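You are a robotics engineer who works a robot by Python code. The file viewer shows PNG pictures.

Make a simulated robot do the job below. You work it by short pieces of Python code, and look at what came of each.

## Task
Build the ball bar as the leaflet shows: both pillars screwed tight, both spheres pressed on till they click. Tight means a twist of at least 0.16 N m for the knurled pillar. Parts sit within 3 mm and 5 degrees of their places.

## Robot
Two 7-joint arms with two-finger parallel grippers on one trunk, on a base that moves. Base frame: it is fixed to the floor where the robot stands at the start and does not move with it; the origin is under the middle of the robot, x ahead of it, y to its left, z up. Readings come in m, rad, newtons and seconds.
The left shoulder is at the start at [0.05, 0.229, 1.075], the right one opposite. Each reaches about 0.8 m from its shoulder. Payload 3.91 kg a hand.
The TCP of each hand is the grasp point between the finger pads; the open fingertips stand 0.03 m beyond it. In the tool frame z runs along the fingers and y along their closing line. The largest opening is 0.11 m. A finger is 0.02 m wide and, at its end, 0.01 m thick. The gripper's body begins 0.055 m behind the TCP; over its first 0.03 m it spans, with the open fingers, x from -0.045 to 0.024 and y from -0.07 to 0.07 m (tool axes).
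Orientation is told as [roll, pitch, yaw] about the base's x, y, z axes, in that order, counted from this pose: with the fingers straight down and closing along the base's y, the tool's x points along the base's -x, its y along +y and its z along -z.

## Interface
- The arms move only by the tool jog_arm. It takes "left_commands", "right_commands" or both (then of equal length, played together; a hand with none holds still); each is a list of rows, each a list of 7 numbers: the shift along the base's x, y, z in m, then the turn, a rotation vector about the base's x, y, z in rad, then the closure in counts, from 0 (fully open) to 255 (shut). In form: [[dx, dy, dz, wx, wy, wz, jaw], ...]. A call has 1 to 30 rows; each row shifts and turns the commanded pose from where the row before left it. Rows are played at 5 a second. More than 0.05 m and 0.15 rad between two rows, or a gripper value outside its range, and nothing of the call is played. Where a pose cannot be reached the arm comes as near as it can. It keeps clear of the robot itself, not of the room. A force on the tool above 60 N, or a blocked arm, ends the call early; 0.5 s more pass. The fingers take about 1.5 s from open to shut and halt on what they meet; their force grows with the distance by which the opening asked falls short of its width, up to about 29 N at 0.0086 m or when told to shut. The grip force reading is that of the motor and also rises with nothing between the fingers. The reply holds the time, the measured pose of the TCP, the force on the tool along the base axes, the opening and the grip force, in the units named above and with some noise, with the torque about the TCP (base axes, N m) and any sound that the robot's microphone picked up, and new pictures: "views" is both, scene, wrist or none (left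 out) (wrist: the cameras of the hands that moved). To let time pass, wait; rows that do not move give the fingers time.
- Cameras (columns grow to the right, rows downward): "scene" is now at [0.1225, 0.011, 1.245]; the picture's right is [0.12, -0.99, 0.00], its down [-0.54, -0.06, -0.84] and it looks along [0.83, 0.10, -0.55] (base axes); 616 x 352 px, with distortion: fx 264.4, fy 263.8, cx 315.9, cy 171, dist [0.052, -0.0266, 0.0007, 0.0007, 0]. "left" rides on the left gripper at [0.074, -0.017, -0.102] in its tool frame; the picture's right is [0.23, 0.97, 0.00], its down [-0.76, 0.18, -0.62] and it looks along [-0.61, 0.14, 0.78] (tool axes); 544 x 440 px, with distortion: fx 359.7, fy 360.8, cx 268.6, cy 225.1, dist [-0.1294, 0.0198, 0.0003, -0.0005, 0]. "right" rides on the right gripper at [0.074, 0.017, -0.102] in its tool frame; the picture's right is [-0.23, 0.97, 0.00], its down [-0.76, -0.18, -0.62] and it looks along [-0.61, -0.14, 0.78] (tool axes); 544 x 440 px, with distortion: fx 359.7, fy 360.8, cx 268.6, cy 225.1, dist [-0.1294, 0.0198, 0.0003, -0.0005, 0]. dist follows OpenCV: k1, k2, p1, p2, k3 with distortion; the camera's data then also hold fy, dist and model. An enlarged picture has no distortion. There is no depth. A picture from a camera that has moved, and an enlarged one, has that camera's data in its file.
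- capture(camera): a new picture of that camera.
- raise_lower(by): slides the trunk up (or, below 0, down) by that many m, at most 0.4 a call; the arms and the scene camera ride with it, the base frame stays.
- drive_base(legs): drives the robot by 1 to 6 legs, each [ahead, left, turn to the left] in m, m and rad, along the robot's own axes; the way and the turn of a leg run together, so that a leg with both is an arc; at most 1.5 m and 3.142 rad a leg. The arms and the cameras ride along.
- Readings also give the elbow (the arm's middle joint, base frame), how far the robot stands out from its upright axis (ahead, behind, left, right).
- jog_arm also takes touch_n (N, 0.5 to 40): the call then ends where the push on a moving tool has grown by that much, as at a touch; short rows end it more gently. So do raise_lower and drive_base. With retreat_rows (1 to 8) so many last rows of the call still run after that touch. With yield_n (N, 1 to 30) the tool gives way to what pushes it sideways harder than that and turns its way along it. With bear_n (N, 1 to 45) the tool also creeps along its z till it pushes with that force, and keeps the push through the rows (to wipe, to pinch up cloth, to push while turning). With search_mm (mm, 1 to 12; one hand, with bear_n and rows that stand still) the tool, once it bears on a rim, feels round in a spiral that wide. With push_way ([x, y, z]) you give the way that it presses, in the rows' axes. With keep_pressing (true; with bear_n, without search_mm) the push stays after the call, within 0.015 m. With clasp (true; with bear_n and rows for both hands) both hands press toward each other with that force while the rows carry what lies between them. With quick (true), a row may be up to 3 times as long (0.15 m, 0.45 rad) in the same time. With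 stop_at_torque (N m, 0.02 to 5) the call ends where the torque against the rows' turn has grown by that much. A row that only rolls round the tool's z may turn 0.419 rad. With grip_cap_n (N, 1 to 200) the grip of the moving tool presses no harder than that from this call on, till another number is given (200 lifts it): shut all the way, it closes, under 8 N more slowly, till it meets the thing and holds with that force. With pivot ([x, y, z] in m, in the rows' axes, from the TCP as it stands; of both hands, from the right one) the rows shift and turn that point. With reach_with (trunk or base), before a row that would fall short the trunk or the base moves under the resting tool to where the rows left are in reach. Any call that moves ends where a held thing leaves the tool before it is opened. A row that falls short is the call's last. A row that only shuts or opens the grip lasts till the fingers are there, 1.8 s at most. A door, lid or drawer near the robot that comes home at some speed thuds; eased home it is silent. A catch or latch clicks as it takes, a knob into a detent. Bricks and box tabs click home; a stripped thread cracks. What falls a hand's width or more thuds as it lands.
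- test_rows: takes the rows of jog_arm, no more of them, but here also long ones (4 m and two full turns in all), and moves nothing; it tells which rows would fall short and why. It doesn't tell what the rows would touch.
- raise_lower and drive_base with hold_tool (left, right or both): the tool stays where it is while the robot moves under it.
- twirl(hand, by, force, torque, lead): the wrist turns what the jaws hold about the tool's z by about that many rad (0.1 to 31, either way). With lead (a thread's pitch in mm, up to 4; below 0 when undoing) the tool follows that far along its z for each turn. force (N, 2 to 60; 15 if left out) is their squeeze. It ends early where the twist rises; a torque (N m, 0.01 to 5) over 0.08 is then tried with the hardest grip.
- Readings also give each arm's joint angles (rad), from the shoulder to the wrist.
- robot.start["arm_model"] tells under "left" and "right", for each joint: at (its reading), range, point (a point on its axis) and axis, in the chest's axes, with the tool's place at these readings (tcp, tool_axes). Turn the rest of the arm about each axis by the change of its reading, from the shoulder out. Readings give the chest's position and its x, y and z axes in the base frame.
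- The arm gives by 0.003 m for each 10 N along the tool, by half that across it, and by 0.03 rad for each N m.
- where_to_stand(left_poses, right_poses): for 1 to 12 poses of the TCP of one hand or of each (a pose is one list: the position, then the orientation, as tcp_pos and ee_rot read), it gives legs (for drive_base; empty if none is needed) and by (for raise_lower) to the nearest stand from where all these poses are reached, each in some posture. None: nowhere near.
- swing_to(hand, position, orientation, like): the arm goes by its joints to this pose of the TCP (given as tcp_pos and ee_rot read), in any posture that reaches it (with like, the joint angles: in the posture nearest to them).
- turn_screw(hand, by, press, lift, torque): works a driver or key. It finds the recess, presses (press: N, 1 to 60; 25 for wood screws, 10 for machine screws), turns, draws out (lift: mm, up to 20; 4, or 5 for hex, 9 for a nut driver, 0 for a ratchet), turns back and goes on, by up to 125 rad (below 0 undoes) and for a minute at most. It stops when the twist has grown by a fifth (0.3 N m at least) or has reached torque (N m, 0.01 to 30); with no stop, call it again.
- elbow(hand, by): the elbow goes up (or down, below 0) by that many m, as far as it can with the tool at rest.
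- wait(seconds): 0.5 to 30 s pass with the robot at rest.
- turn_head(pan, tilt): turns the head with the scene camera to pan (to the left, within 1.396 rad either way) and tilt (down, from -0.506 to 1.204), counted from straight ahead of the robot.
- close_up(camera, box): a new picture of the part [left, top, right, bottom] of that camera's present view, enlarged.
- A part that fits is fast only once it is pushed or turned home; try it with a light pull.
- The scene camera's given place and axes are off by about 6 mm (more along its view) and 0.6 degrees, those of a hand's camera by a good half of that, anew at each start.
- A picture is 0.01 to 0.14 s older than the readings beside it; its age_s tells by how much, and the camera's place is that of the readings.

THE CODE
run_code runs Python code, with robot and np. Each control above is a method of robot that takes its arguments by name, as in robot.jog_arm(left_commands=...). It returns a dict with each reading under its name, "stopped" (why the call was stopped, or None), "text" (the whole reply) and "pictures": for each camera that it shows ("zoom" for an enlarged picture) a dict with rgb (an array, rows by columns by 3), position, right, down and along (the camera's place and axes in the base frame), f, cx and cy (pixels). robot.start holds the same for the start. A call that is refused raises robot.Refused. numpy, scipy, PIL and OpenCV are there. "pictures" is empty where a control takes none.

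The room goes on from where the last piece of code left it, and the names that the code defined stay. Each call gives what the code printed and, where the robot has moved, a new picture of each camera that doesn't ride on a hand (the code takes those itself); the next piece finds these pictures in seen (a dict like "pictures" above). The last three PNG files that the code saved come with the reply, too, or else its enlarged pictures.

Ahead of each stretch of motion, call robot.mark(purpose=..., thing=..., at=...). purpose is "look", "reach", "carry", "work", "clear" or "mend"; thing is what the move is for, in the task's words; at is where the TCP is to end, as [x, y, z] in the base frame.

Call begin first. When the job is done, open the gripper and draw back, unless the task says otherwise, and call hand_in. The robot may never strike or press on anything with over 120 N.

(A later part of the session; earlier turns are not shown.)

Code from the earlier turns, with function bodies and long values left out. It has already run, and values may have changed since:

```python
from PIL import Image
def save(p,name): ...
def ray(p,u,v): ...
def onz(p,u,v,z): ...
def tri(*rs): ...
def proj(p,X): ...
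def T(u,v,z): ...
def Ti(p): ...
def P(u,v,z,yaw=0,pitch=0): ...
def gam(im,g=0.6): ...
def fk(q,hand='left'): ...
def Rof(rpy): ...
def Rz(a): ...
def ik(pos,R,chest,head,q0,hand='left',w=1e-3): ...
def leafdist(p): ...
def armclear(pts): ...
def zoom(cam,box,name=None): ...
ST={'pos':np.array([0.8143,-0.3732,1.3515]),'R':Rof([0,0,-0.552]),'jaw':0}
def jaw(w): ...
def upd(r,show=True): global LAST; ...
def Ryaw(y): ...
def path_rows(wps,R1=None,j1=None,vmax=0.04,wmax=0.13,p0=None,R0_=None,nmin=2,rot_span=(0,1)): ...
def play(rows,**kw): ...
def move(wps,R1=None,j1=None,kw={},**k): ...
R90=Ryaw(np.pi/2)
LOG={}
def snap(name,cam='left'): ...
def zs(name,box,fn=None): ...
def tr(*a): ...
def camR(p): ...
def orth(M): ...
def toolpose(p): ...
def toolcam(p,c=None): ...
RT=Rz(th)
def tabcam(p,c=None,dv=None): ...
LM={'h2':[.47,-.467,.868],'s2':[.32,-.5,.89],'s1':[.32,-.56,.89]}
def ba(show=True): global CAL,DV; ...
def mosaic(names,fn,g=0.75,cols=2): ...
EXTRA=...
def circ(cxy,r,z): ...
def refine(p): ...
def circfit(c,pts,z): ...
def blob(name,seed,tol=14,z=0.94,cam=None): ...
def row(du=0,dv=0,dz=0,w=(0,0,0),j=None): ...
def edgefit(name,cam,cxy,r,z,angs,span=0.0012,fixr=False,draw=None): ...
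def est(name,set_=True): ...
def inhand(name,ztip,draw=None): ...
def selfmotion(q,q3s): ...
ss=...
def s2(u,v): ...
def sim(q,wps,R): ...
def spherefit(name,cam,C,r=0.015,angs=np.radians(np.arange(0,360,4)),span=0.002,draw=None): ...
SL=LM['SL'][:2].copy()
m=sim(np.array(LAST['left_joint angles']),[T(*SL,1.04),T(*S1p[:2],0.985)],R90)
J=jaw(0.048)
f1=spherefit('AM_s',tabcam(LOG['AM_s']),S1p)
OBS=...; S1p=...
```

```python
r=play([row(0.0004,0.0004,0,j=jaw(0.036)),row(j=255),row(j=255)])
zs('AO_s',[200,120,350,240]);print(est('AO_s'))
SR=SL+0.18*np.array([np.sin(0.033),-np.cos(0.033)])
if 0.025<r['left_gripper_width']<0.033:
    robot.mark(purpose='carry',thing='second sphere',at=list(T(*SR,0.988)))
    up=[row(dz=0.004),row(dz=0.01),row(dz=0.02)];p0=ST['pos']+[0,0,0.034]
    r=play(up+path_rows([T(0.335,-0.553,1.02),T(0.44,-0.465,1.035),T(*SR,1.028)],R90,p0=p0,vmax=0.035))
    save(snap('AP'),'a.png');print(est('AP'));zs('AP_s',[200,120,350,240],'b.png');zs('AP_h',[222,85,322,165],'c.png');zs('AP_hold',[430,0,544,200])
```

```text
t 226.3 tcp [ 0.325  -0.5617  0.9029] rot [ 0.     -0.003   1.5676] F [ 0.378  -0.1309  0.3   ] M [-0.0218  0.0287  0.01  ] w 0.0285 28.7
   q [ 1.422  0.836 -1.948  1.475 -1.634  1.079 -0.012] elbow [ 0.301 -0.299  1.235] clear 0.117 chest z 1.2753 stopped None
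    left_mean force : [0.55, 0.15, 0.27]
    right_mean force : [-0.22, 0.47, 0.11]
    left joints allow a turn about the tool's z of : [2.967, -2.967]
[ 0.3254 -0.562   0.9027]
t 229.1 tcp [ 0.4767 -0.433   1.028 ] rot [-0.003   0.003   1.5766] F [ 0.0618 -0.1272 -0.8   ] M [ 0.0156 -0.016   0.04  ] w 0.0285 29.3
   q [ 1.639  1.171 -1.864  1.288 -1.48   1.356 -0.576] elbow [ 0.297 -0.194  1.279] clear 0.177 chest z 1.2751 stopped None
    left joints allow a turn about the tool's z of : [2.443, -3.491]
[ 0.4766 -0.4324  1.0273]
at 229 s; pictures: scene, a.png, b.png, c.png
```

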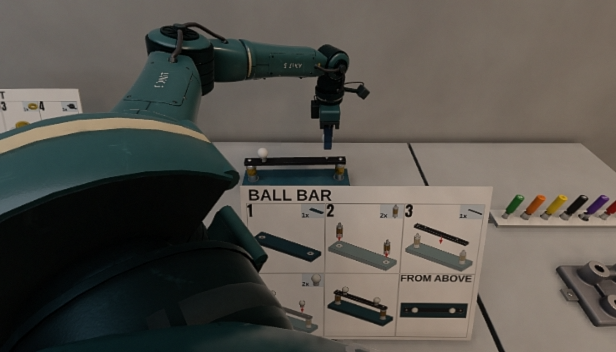

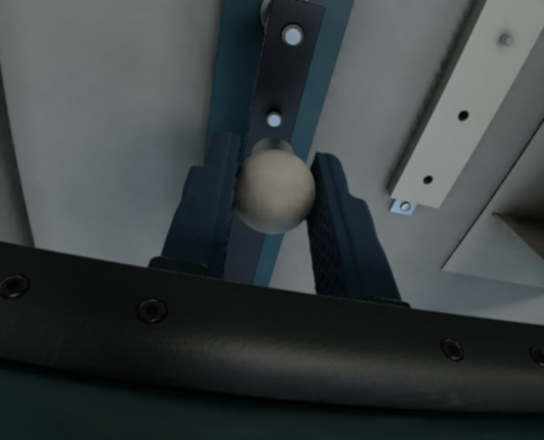

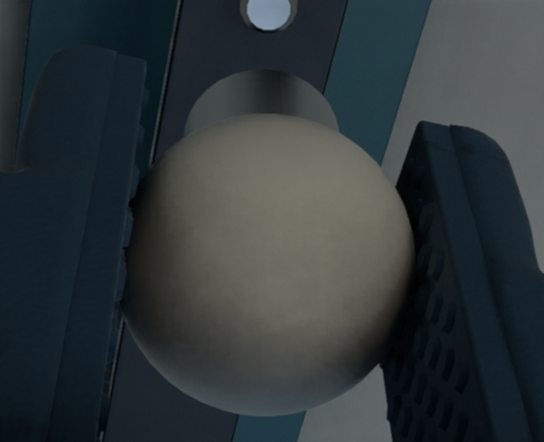

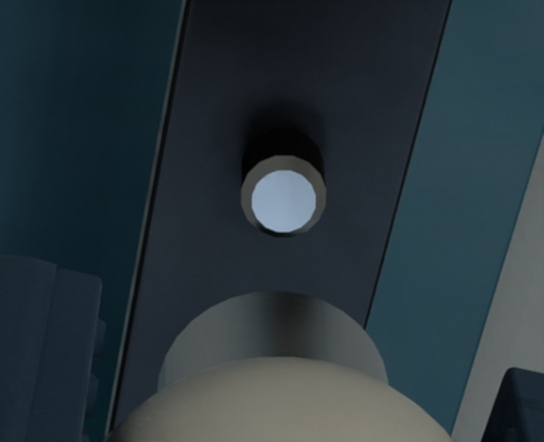

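```python
e0=edgefit('AP_s',toolcam(LOG['AP_s']),[0,0],0.009,0.0364,np.radians(np.arange(-70,60,4)));print('stem',e0)
b=blob('AP_h',(284,201),60,0.9523);print(b)
zs('AP_t',[245,0,345,80]);bt=blob('AP_t',proj(tabcam(LOG['AP_t']),onz(tabcam(LOG['AP']),292,35,0.9473))[0],50,0.9473);print(bt)
OBS+=[('SR','AP_h',*b[0])];LM['SR']=np.array([*SR,0.9523]);EXTRA.append(lambda lm,c:np.r_[(lm['SR'][2]-lm['SL'][2])/0.0001,(np.linalg.norm(lm['SR']-lm['SL'])-0.18)/0.0004]);ba(False)
print(LM['SR'],est('AP'));SR=LM['SR'][:2].copy()
off=np.array([*e0[0],0])
r=move([T(*SR,0.9523+0.0364+0.0035)-R90@off],R90,vmax=0.015)
zs('AQ_h',[190,60,370,205],'a.png');x=est('AQ_h');print(x);zs('AQ_t',[245,5,345,85],'b.png')
bq=blob('AQ_t',proj(tabcam(LOG['AQ_t']),[*bt[1],0.9473])[0],40,0.9473);print(bq)
stud=bq[1]+b[1]-bt[1];sock=x+RT.T@ST['R']@[*e0[0],0.0364];print(stud,sock,stud-sock[:2])
```

```text
stem (array([-0.0003, -0.0002]), np.float64(0.01808), 0.014, array([261.0652, 141.4642]))
(array([283.2824, 201.1385]), array([ 0.4754, -0.4324]), np.float64(0.00592), np.float64(3.2e-05))
(array([257.8295, 211.2494]), array([ 0.4764, -0.4722]), np.float64(0.00698), np.float64(2.5e-05))
[ 0.4754 -0.433   0.9523] [ 0.4766 -0.433   1.0271]
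t 230.3 tcp [ 0.4749 -0.435   0.9931] rot [ 0.     -0.001   1.5646] F [ 0.4434  0.0581 -0.7   ] M [ 0.012  -0.0571  0.01  ] w 0.0285 29.3
   q [ 1.564  1.15  -1.873  1.265 -1.48   1.276 -0.586] elbow [ 0.298 -0.205  1.271] clear 0.17 chest z 1.2751 stopped None
    left joints allow a turn about the tool's z of : [2.269, -3.491]
[ 0.4752 -0.4343  0.9925]
(array([260.1687, 270.4643]), array([ 0.4768, -0.474 ]), np.float64(0.00698), np.float64(2.1e-05))
[ 0.4757 -0.4342] [ 0.4754 -0.4339  0.9561] [ 0.0003 -0.0003]
at 230 s; pictures: scene, a.png, b.png
```

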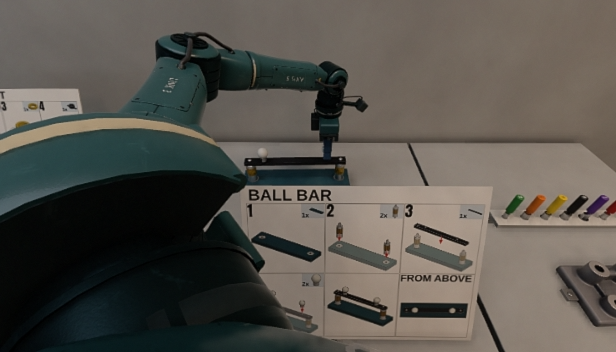

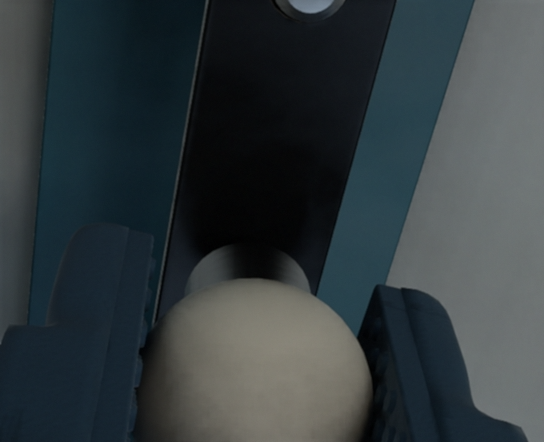

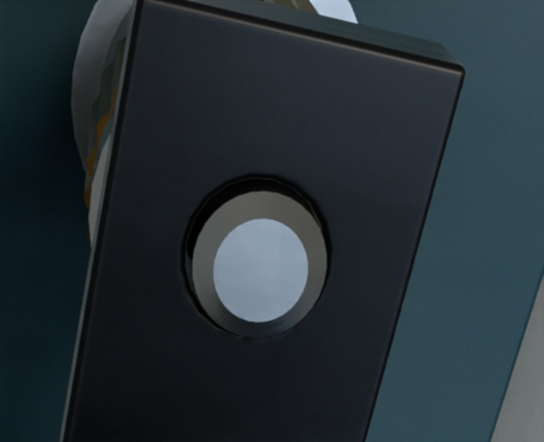

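```python
robot.mark(purpose='work',thing='second sphere',at=list(T(*SR,0.9807)))
r=play([row(0.0003,-0.0002,-0.001),row(dz=-0.002)]+[row(dz=-0.001)]*11,touch_n=5)
zs('AR_s',[200,120,350,240],'a.png');x=est('AR_s');print(x);zs('AR_t',[245,5,345,85],'b.png')
print(spherefit('AR_s',toolcam(LOG['AR_s']),[0,0,0.0108]))
if x[2]<0.9845:
    r=play([row()]*4,bear_n=10);zs('AS_t',[245,5,345,85],'c.png');print(est('AS_t'))
```

```text
t 233.1 tcp [ 0.4744 -0.4335  0.9808] rot [ 0.001  -0.001   1.5646] F [0.4835 0.785  2.6   ] M [-0.0182  0.0698  0.03  ] w 0.0285 28.8
   q [ 1.536  1.138 -1.874  1.244 -1.475  1.25  -0.593] elbow [ 0.3   -0.21   1.261] clear 0.167 chest z 1.2751 stopped None
    left joints allow a turn about the tool's z of : [2.269, -3.491]
    heard : snap
[ 0.4756 -0.4334  0.9804]
(array([-0.0003, -0.0001,  0.0102]), array([264.5337, 265.943 ]), 0.037)
t 234.1 tcp [ 0.4743 -0.4334  0.9808] rot [0.     0.001  1.5646] F [0.4144 0.2798 8.8   ] M [ 0.0171  0.1105 -0.01  ] w 0.0285 29.2
   q [ 1.532  1.138 -1.871  1.243 -1.473  1.246 -0.595] elbow [ 0.298 -0.206  1.263] clear 0.166 chest z 1.2744 stopped None
    left_mean force : [0.57, -0.28, 7.83]
    right_mean force : [0.1, -0.28, 0.21]
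    left joints allow a turn about the tool's z of : [2.269, -3.491]
[ 0.4755 -0.4333  0.9804]
at 234 s; pictures: scene, a.png, b.png, c.png
```

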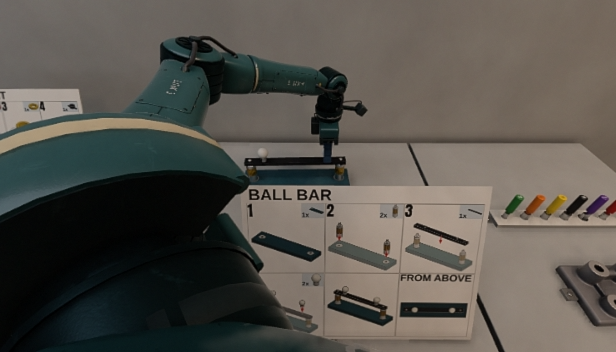

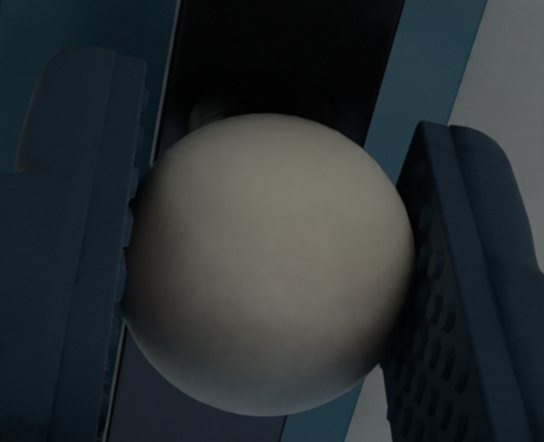

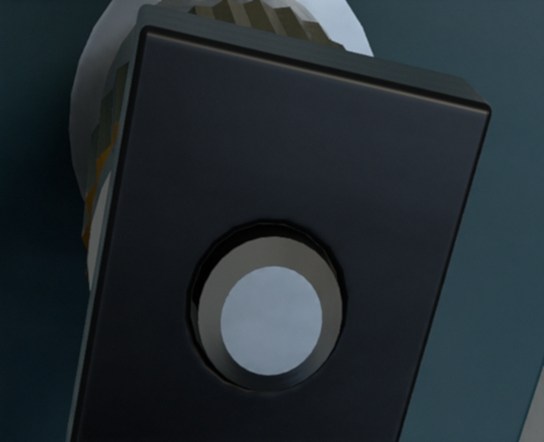

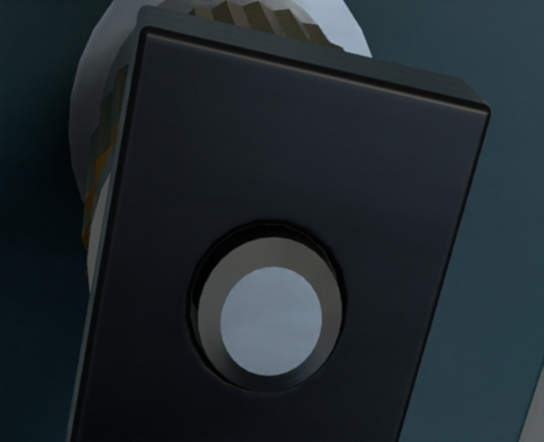

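```python
r=play([row(dz=0.003),row(dz=0.002),row(dz=0.0015),row(),row()])
zs('AT_t',[245,5,345,85]);print(est('AT_t'));mosaic(['AS_t','AT_t'],'a.png',0.6)
```

```text
t 235.2 tcp [ 0.4756 -0.4329  0.9818] rot [0.     0.001  1.5656] F [-0.5052  0.0691 -2.2   ] M [-0.0382 -0.0185 -0.04  ] w 0.0285 28.9
   q [ 1.536  1.143 -1.869  1.25  -1.475  1.253 -0.593] elbow [ 0.301 -0.206  1.263] clear 0.166 chest z 1.2745 stopped None
    left_mean force : [-0.03, -0.59, -2.65]
    right_mean force : [-0.69, -0.05, 0.17]
    left joints allow a turn about the tool's z of : [2.269, -3.491]
[ 0.4752 -0.4327  0.9814]
at 235 s; pictures: scene, a.png
```

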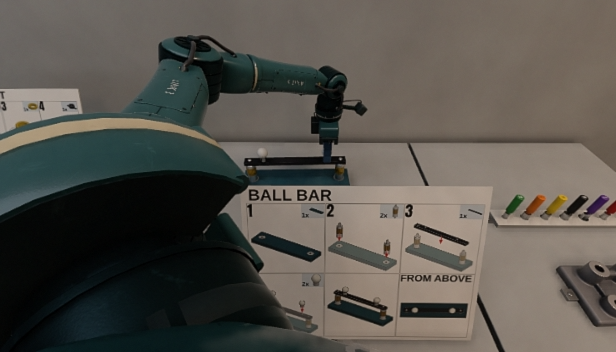

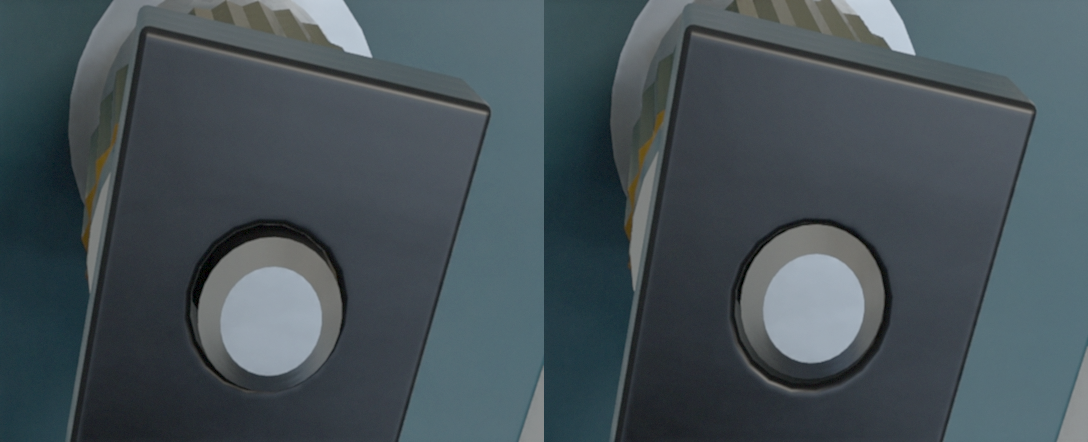

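```python
r=play([row(dz=-0.003),row()])
robot.mark(purpose='clear',thing='ball bar',at=list(T(0.45,-0.50,1.18)))
J=jaw(0.06)
rows=[row(j=J),row(dz=0.01,j=J),row(dz=0.025,j=J),row(dz=0.035,j=jaw(0.07)),row(dz=0.035,j=jaw(0.08)),row(-0.006,-0.016,0.035,j=jaw(0.09)),row(-0.008,-0.022,0.03,j=jaw(0.10)),row(-0.008,-0.02,0.02,j=0),row(-0.003,-0.009,0.01,j=0)]
r=play(rows)
p=snap('END');Image.fromarray(gam(p['rgb'],0.75)).resize((1088,880),Image.LANCZOS).save('a.png');print(est('END'))
c=tabcam(p)
for n,xy in [('L',SL),('R',SR)]:
    u,v=proj(c,[*xy,0.9705])[0];zs('END'+n,[u-50,max(0,v-40),u+50,v+40]);f=spherefit('END'+n,tabcam(LOG['END'+n]),[*xy,0.9705]);print(n,xy,f,onz(tabcam(LOG['END'+n]),*f[1],0.9705))
ss('SF',[236,133,354,200]);Image.fromarray(gam(LOG['SF']['rgb'],0.6)).resize((1232,706),Image.LANCZOS).save('b.png')
```

```text
t 235.7 tcp [ 0.4765 -0.4346  0.9805] rot [0.     0.     1.5676] F [-0.6905  0.4508  2.    ] M [0.0007 0.0632 0.    ] w 0.0285 29.5
   q [ 1.532  1.14  -1.869  1.244 -1.475  1.251 -0.595] elbow [ 0.302 -0.207  1.262] clear 0.166 chest z 1.2747 stopped None
    left joints allow a turn about the tool's z of : [2.269, -3.491]
t 238.4 tcp [ 0.4501 -0.5     1.1786] rot [0.002  0.001  1.5676] F [ 0.0982  0.2835 -0.3   ] M [-0.0036 -0.0411  0.03  ] w 0.1098 0.1
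   q [ 1.88   1.007 -1.752  1.234 -1.44   1.702 -0.466] elbow [ 0.302 -0.244  1.326] clear 0.201 chest z 1.2749 stopped None
    left joints allow a turn about the tool's z of : [2.443, -3.491]
[ 0.4506 -0.5001  1.1788]
L [ 0.4701 -0.2538] (array([ 0.4696, -0.2517,  0.9692]), array([277.8612, 220.8258]), 0.194) [ 0.4696 -0.2531  0.9705]
R [ 0.4754 -0.433 ] (array([ 0.4753, -0.4333,  0.9714]), array([276.4995, 227.3048]), 0.016) [ 0.4753 -0.4329  0.9705]
at 238 s; pictures: scene, a.png, b.png
```

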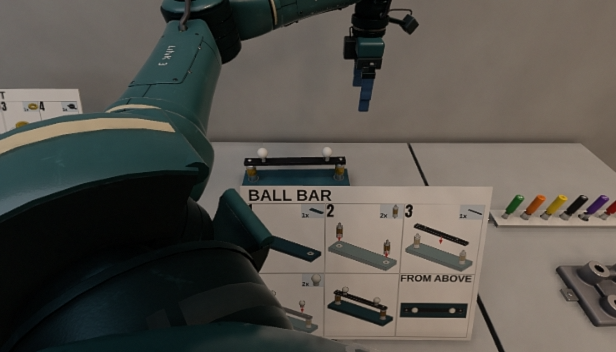

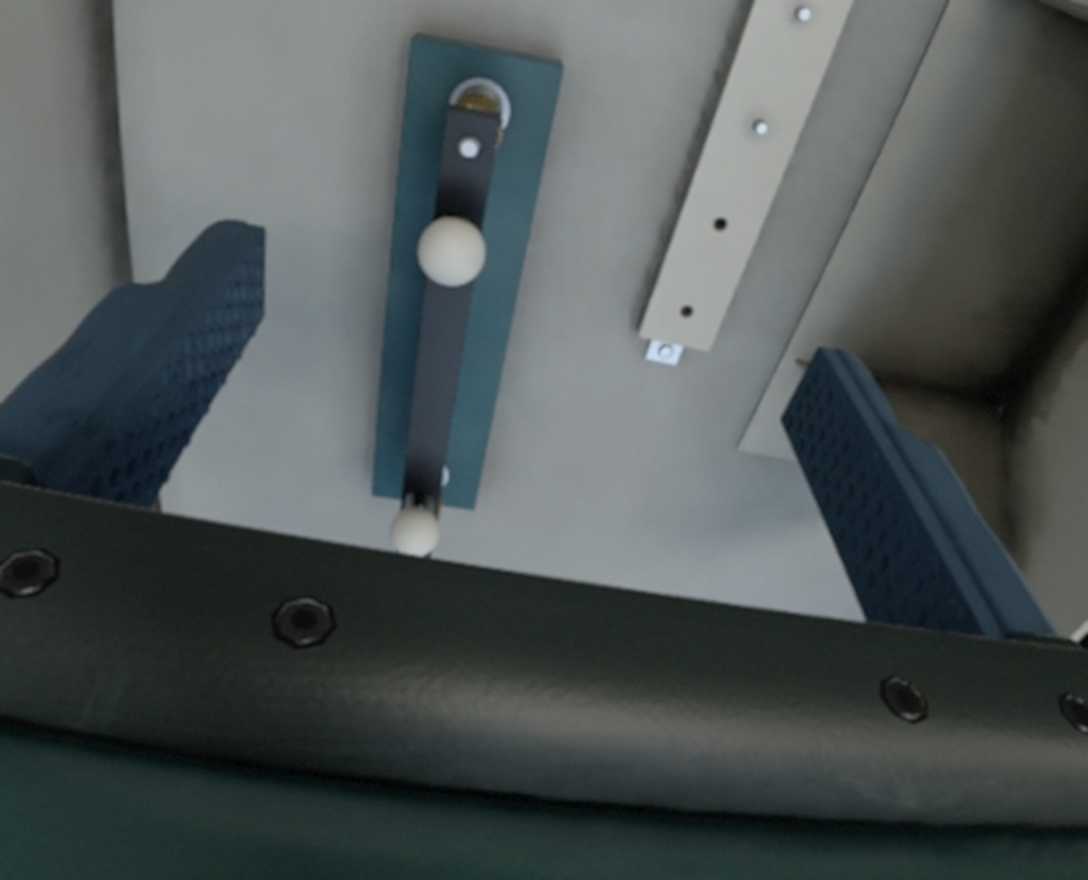

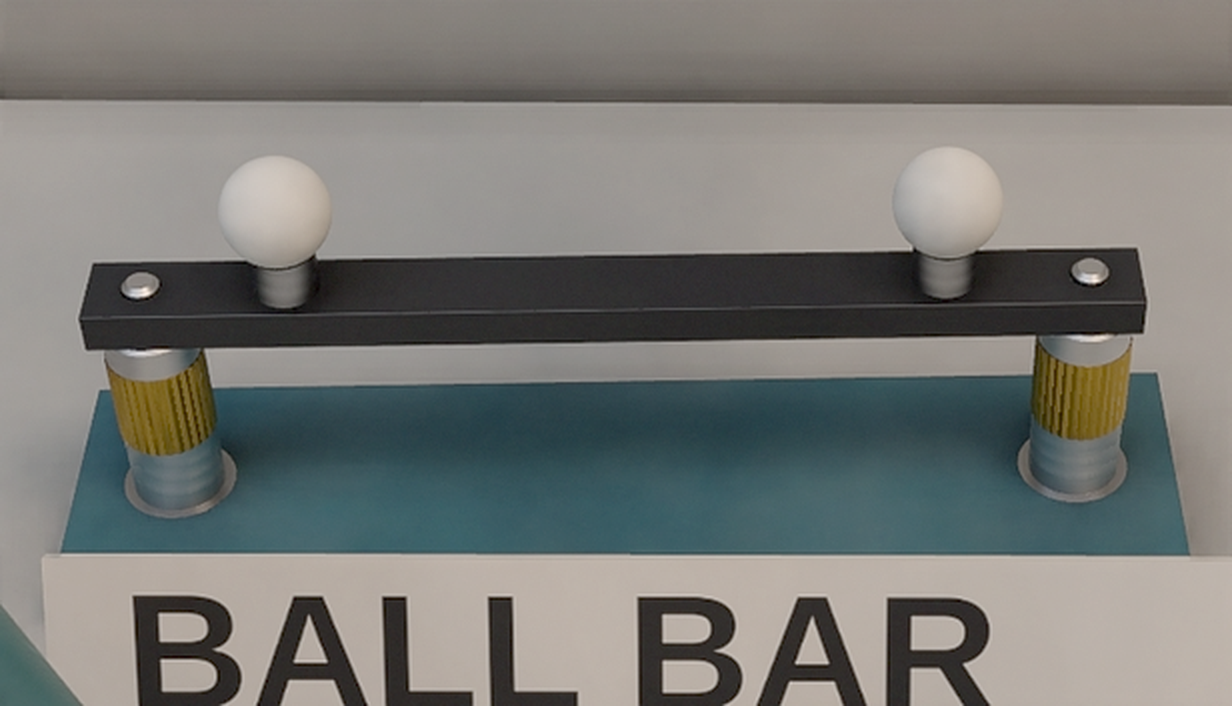

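Request:
hand_in()

```text
Handed in.
```

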